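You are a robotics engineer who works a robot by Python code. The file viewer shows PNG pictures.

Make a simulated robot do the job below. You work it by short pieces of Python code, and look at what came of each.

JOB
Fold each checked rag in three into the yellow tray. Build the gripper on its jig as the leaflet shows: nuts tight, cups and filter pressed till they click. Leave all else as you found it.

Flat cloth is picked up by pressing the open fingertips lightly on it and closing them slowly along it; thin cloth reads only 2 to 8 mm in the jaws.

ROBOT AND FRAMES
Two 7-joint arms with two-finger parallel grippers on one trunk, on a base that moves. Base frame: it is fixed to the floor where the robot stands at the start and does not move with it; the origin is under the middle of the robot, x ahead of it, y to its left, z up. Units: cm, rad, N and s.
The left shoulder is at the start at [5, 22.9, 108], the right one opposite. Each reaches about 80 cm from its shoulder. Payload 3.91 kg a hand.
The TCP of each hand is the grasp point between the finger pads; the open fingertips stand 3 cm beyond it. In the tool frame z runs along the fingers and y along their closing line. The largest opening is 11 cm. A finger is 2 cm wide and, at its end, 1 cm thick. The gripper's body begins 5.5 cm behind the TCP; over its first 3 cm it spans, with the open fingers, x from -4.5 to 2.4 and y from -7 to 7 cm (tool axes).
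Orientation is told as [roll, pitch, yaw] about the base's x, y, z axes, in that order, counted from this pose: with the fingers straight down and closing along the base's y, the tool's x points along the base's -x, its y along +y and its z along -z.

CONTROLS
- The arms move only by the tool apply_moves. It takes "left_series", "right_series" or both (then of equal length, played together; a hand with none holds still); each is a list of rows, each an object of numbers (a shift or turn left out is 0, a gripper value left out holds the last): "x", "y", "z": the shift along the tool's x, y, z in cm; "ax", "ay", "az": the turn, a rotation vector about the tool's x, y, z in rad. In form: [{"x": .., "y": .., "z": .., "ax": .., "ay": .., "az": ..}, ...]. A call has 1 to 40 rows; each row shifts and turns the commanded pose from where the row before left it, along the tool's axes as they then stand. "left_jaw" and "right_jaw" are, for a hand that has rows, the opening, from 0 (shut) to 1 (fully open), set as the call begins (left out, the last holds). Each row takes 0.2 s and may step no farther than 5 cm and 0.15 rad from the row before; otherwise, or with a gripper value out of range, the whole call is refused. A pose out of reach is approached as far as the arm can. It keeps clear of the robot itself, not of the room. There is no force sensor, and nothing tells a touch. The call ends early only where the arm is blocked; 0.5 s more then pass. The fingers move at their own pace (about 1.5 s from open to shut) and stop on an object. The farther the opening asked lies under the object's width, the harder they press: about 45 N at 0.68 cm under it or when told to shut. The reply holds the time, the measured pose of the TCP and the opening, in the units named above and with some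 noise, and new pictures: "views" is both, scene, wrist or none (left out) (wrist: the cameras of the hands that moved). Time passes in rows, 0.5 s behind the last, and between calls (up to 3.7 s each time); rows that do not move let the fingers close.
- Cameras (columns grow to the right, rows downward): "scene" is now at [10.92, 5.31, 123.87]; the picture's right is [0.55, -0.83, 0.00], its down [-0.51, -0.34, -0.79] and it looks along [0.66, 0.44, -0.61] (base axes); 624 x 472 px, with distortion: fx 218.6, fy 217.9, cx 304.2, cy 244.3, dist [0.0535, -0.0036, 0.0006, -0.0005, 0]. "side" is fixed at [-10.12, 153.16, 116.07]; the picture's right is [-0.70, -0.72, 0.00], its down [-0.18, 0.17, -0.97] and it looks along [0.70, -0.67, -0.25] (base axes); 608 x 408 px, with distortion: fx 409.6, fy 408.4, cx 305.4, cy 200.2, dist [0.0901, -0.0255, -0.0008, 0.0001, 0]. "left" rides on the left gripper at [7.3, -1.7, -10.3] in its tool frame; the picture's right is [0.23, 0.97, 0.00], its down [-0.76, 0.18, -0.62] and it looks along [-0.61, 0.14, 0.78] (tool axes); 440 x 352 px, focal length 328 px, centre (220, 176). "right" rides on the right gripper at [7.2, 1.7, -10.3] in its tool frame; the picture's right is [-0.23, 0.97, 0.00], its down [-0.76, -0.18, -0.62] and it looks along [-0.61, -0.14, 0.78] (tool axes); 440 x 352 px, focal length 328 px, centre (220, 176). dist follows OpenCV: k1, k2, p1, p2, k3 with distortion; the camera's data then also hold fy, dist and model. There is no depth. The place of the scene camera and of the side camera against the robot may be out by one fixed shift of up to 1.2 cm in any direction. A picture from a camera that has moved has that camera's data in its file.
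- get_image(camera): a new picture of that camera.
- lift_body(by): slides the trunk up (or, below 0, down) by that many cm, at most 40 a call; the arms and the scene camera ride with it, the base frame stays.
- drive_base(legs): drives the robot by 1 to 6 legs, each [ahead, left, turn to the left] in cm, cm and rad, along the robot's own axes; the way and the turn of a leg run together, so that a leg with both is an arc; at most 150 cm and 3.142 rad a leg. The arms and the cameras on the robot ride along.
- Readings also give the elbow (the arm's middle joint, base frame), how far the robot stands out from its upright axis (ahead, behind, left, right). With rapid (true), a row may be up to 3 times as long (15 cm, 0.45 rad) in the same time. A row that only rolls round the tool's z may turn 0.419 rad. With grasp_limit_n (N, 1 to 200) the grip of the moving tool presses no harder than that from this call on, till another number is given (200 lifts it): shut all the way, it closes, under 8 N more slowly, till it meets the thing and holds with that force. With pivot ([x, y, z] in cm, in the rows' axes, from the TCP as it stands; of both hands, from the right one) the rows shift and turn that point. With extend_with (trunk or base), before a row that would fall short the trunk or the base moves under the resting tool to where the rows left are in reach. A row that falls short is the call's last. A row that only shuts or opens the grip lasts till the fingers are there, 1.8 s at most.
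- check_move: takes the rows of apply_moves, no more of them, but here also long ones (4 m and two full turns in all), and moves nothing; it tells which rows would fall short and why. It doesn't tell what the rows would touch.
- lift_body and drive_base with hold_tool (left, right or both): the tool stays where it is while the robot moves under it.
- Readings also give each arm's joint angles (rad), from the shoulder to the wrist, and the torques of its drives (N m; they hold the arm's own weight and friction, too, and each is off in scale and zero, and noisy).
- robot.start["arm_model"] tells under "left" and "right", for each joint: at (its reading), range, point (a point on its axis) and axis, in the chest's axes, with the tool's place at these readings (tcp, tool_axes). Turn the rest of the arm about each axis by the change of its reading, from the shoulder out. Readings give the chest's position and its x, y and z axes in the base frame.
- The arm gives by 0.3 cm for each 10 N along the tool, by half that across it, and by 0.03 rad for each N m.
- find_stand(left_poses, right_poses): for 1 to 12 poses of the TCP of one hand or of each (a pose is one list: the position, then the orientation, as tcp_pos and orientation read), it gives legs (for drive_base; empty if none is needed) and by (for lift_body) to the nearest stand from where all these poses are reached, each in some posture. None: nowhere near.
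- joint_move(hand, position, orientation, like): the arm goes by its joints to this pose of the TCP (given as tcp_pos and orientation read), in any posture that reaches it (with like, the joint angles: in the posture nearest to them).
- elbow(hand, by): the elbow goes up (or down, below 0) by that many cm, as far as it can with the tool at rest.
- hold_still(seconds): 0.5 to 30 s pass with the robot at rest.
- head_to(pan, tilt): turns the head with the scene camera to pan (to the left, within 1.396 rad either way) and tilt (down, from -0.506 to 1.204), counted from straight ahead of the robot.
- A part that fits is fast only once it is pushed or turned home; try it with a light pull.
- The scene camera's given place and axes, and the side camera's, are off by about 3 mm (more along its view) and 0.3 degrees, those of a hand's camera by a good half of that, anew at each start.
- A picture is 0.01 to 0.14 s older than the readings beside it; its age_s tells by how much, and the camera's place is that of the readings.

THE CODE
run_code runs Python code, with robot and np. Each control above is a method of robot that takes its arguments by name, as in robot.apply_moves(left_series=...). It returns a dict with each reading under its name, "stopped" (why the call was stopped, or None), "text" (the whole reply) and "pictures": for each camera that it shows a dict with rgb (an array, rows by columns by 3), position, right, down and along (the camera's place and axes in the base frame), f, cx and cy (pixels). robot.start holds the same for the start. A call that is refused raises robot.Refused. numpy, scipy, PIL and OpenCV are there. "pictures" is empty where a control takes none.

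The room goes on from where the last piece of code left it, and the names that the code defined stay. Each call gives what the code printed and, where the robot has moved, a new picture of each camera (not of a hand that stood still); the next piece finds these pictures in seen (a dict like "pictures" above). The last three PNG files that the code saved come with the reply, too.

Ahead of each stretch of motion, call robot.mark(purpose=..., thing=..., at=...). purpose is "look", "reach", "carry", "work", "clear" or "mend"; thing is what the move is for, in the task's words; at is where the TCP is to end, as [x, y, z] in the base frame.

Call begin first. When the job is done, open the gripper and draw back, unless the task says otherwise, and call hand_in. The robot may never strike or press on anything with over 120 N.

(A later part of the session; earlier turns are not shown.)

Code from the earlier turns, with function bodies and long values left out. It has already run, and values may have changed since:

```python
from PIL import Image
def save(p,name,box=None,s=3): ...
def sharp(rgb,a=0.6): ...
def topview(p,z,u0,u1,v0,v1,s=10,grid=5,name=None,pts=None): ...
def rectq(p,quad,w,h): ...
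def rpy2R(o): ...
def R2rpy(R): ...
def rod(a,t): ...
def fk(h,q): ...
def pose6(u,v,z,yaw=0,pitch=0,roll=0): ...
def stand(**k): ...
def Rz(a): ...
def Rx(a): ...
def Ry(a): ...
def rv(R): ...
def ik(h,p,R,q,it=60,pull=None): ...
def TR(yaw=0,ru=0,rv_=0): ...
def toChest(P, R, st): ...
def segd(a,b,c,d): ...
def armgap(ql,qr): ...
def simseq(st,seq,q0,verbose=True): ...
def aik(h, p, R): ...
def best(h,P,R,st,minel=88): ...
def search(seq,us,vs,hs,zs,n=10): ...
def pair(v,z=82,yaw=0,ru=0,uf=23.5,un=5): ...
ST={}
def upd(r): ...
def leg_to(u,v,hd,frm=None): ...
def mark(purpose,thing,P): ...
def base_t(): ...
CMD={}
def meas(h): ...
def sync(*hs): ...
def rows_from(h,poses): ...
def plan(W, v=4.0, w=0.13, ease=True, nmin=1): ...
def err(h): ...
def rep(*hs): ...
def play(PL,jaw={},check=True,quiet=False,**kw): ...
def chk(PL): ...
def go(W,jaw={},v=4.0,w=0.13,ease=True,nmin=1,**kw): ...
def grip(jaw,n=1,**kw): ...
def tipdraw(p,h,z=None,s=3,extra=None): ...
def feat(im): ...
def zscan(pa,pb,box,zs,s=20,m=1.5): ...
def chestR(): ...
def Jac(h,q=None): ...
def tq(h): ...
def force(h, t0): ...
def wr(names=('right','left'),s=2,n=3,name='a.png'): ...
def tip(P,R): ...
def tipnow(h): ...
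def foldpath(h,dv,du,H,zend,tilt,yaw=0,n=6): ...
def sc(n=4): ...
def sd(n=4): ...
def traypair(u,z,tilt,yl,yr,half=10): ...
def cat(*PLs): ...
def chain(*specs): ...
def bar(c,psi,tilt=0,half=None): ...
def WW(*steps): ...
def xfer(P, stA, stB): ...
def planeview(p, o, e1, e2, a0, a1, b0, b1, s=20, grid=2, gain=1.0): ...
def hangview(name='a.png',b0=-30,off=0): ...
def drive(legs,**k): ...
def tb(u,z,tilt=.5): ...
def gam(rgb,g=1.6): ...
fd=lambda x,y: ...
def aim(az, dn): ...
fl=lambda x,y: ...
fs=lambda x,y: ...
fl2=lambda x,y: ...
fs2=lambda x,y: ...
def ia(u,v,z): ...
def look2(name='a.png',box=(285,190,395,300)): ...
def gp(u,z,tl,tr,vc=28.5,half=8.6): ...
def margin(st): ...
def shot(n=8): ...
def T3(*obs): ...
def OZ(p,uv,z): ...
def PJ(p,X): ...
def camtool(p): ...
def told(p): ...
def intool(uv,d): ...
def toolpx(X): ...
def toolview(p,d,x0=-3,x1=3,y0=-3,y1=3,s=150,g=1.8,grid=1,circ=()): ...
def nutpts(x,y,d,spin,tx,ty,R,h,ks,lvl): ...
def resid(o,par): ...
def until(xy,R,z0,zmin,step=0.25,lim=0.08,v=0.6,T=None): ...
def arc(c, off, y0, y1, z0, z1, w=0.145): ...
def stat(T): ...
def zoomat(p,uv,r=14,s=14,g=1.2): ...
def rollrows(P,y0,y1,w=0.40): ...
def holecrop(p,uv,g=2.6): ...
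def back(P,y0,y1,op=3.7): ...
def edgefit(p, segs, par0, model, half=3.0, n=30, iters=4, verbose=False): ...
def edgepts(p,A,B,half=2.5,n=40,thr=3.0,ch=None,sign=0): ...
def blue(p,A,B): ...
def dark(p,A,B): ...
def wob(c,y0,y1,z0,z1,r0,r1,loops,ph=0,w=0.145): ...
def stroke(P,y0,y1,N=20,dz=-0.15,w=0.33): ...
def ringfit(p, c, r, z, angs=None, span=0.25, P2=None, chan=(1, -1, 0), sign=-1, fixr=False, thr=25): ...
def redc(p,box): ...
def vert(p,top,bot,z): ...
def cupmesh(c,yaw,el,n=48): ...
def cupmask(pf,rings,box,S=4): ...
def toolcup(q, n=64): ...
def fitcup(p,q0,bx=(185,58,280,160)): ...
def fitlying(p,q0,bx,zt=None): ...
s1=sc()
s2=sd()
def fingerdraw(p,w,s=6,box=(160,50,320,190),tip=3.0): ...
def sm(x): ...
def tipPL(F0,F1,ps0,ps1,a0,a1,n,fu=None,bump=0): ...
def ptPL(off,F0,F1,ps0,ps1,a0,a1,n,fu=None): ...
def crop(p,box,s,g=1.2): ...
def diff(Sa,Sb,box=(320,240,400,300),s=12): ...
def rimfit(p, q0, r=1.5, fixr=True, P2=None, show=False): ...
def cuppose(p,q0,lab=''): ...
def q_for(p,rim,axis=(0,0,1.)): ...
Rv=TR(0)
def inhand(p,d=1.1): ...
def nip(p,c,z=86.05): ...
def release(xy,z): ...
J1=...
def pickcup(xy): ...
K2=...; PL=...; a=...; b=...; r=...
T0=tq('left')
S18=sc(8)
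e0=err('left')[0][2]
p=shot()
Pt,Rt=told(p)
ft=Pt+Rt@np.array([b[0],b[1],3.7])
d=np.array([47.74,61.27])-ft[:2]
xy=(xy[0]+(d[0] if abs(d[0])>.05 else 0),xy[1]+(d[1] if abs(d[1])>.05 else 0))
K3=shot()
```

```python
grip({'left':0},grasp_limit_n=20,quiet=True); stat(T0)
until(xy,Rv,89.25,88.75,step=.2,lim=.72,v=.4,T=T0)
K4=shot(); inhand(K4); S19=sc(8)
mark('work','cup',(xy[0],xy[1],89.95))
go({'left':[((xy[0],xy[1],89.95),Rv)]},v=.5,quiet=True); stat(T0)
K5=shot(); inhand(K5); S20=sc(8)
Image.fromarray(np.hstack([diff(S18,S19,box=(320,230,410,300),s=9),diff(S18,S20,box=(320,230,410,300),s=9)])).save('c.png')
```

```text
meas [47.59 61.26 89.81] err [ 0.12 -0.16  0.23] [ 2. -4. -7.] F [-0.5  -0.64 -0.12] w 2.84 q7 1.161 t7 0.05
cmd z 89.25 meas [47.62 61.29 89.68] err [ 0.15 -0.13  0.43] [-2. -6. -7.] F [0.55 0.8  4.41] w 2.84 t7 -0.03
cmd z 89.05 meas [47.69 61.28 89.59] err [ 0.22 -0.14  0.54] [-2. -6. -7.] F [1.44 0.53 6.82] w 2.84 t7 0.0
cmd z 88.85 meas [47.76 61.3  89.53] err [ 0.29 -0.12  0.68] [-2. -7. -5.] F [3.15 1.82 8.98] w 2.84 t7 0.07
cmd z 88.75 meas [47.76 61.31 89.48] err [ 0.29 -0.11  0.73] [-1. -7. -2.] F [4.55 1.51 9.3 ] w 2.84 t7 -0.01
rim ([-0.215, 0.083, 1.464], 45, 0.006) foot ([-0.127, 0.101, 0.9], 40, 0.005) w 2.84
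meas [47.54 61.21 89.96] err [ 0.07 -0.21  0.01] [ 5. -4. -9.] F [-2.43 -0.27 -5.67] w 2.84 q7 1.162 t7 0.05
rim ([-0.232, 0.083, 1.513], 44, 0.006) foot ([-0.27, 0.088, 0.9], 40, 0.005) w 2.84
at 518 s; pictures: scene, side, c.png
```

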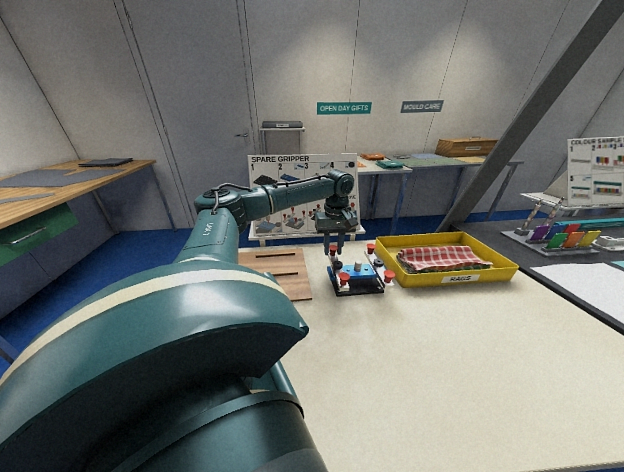

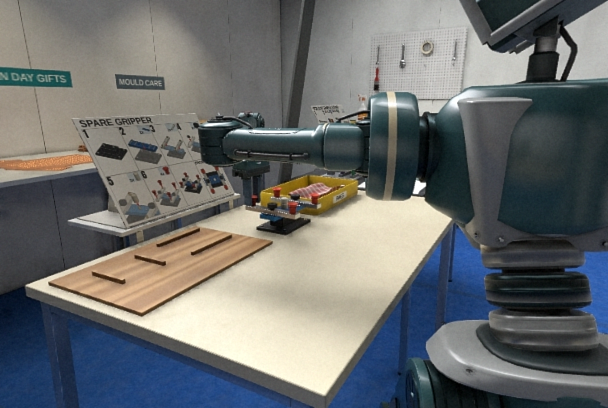

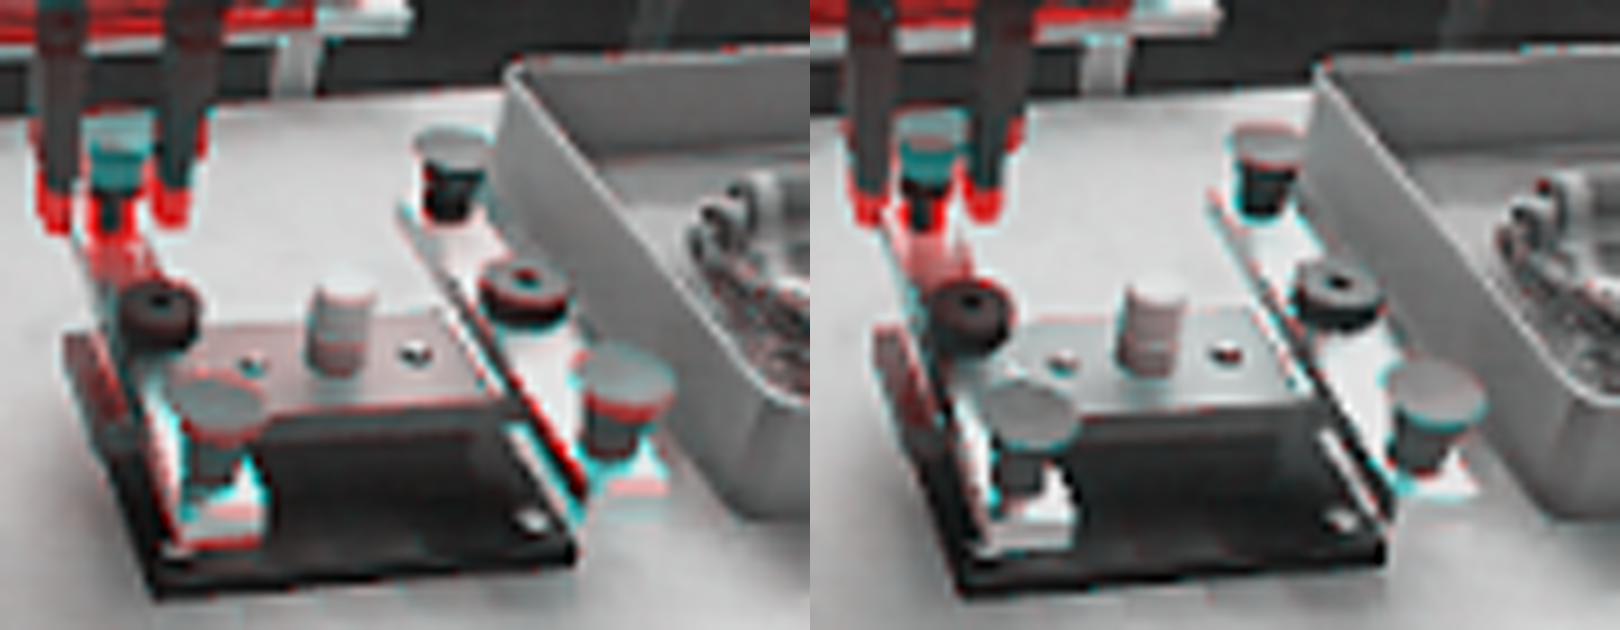

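```python
mark('clear','gripper',(33,68,103))
go({'left':[((xy[0],xy[1],89.46),Rv)]},v=.5,quiet=True)
go({'left':[((xy[0],xy[1],89.46),Rv)]},{'left':4.6},nmin=2,quiet=True)
PL=plan({'left':[((xy[0],xy[1],93),Rv),((44,63,97.5),Rv),((33,68,103),Rv)]},3.2,0.13,True,1)
r=chk(PL)
if 'every row' in r['text']:
    play(PL,{'left':8.0},grasp_limit_n=200)
    Z1=shot(); SZ=sc(12); SD=sd(12)
    save(gam(sharp(Z1['rgb']),1.2),'a.png',s=3)
    Image.fromarray(crop(SZ,(310,215,530,305),7)).save('b.png')
    Image.fromarray(crop(SD,(230,165,370,245),10)).save('c.png')
```

```text
9 rows: every row is in reach
t 521.8 rows 9
left P [ 33.15  67.95 103.12] err [ 0.15 -0.05  0.12] [-2. -5. -9.] w 7.95 q [ 1.68  1.59 -1.2   1.99  1.77 -2.01  1.6 ] tq [ 6.75 -1.06  5.21 -1.29  0.11 -0.1  -0.03]
at 522 s; pictures: scene, left, side, a.png, b.png, c.png
```

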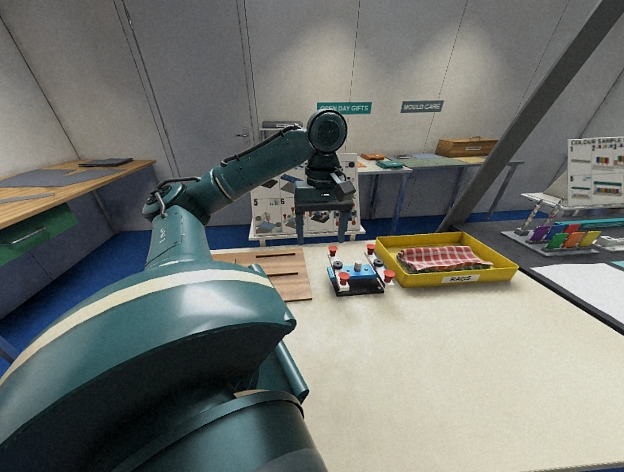

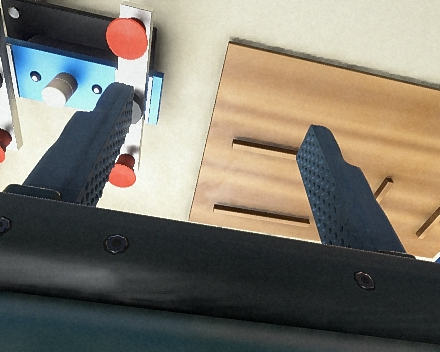

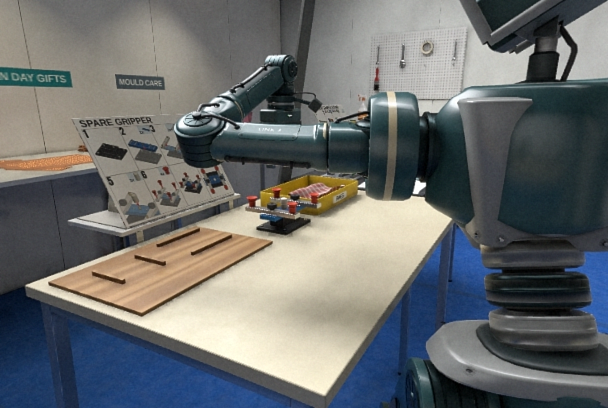

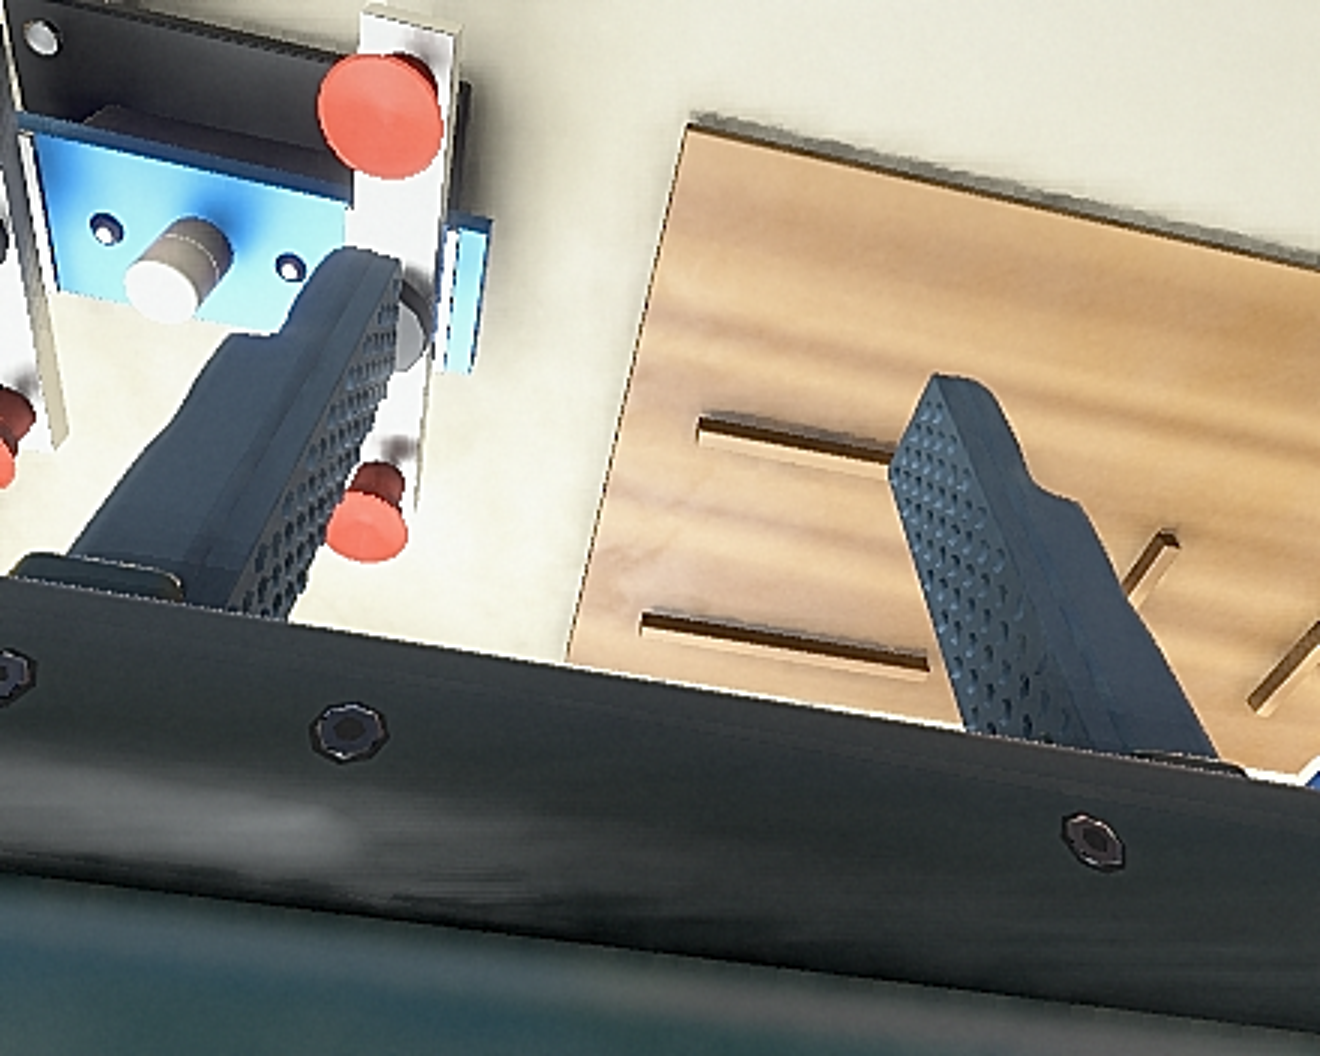

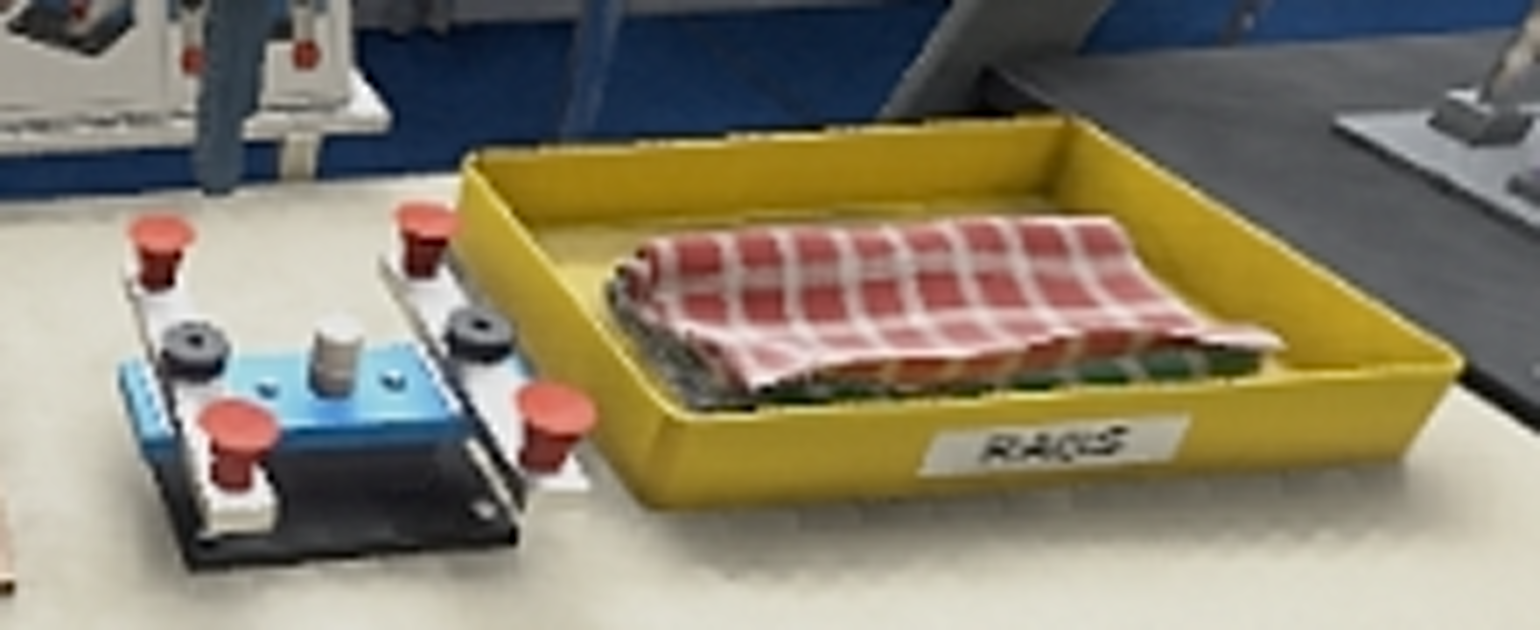

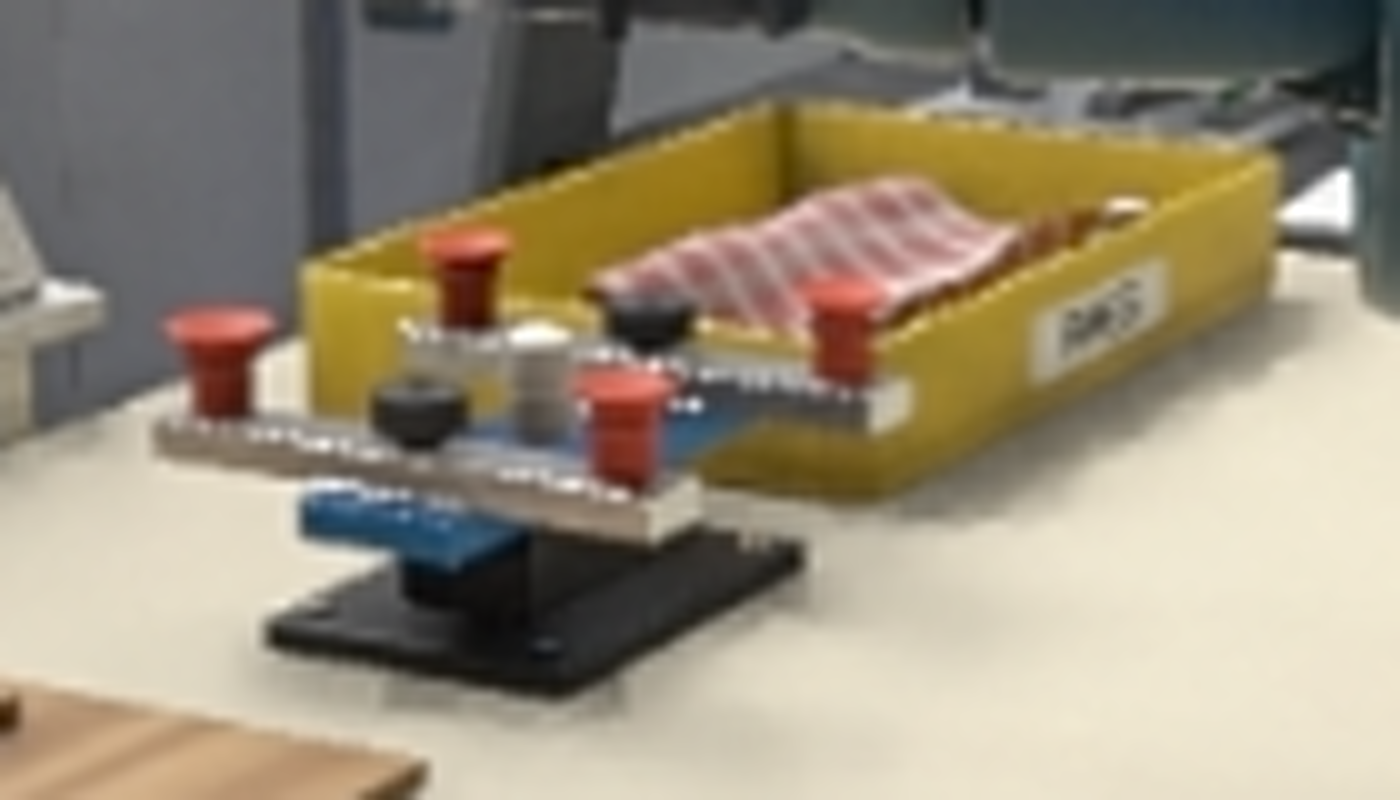

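```python
Image.fromarray(diff(s1,SZ,box=(310,215,530,305),s=7)).save('a.png')
Image.fromarray(diff(s2,SD,box=(230,165,370,245),s=10)).save('b.png')
mark('clear','right hand',CMD['right'][0])
grip({'right':8.0})
print(ST['left_grip_width'],ST['right_grip_width'])
```

```text
t 522.9 rows 1
right P [-13.84  18.64  97.92] err [ 0.01 -0.    0.  ] [1. 0. 0.] w 7.99 q [ 1.89  0.62 -1.8   1.45 -1.51  1.33 -0.84] tq [12.58 -0.02  4.32 -1.25 -0.18 -0.21 -0.05]
7.95 7.99
at 523 s; pictures: scene, right, side, a.png, b.png
```

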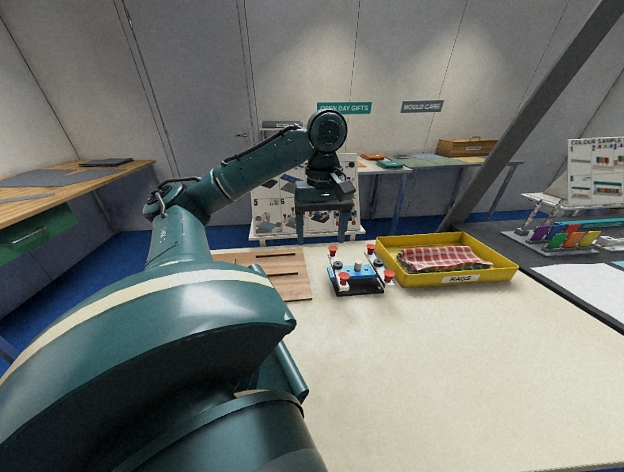

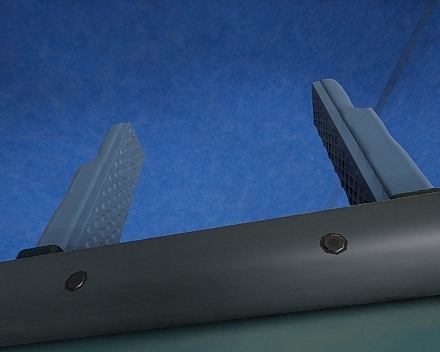

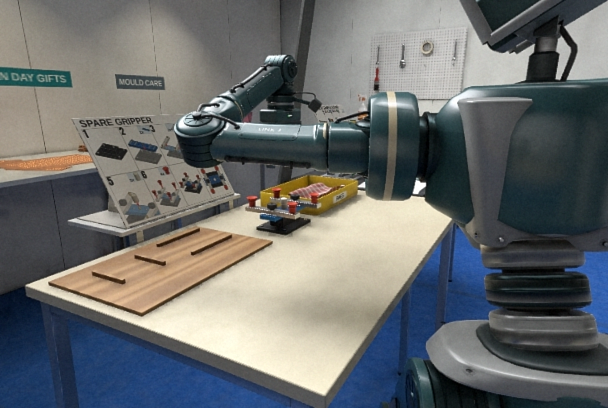

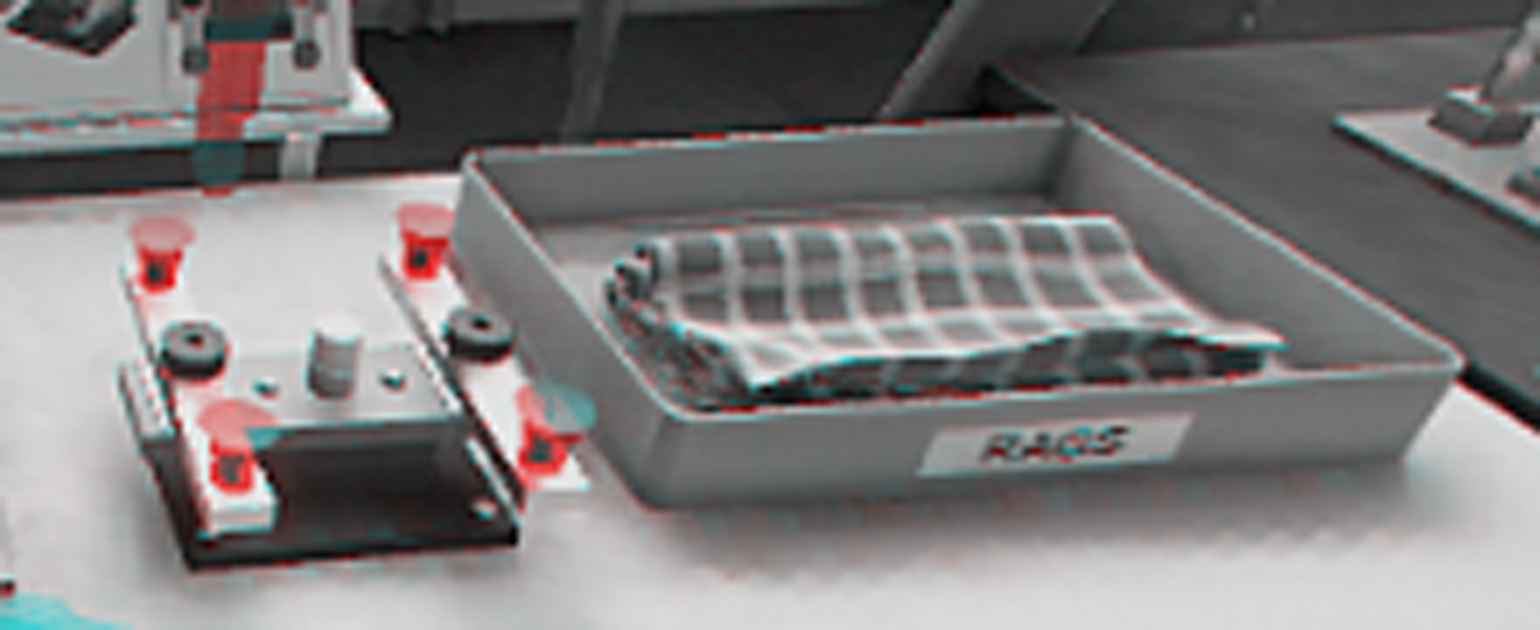

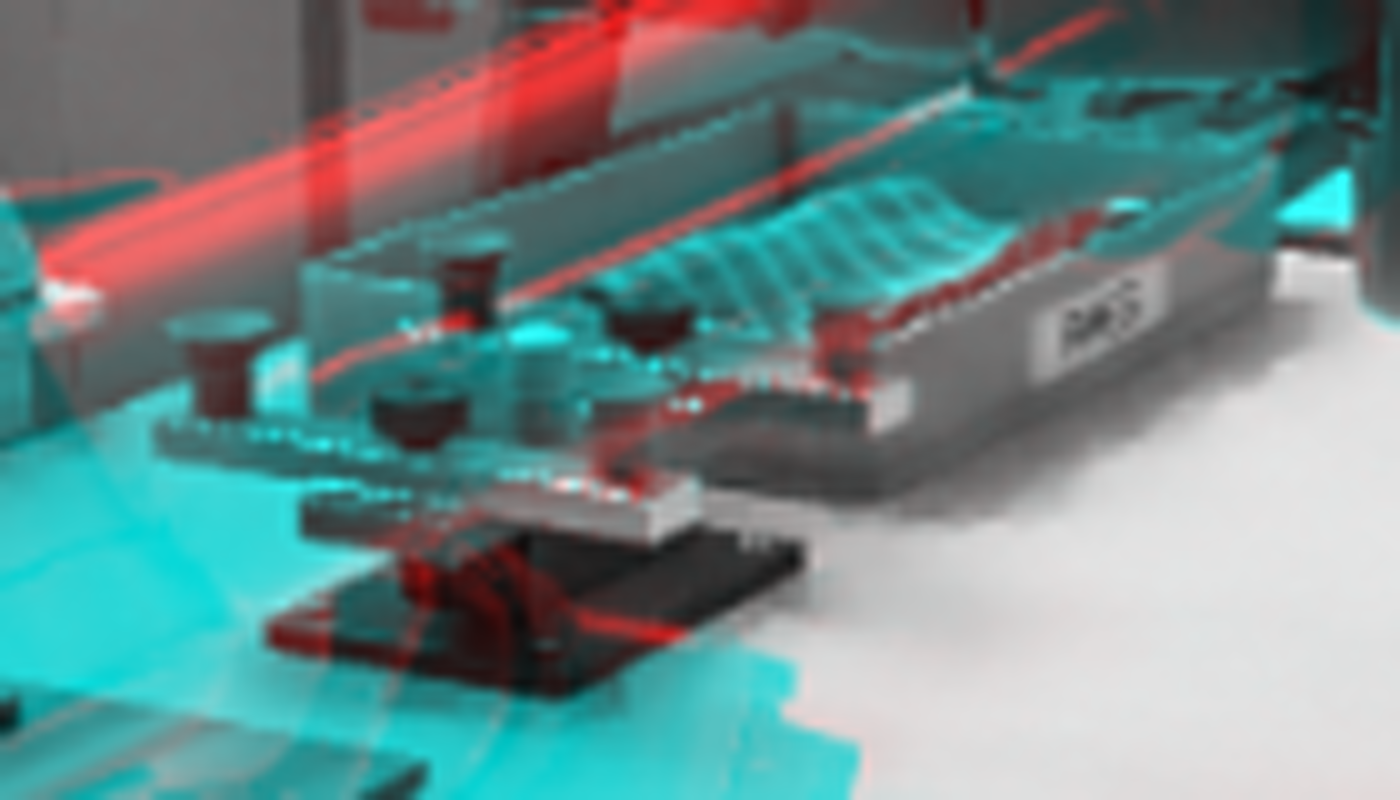

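Request:
hand_in()

```text
Handed in.
```

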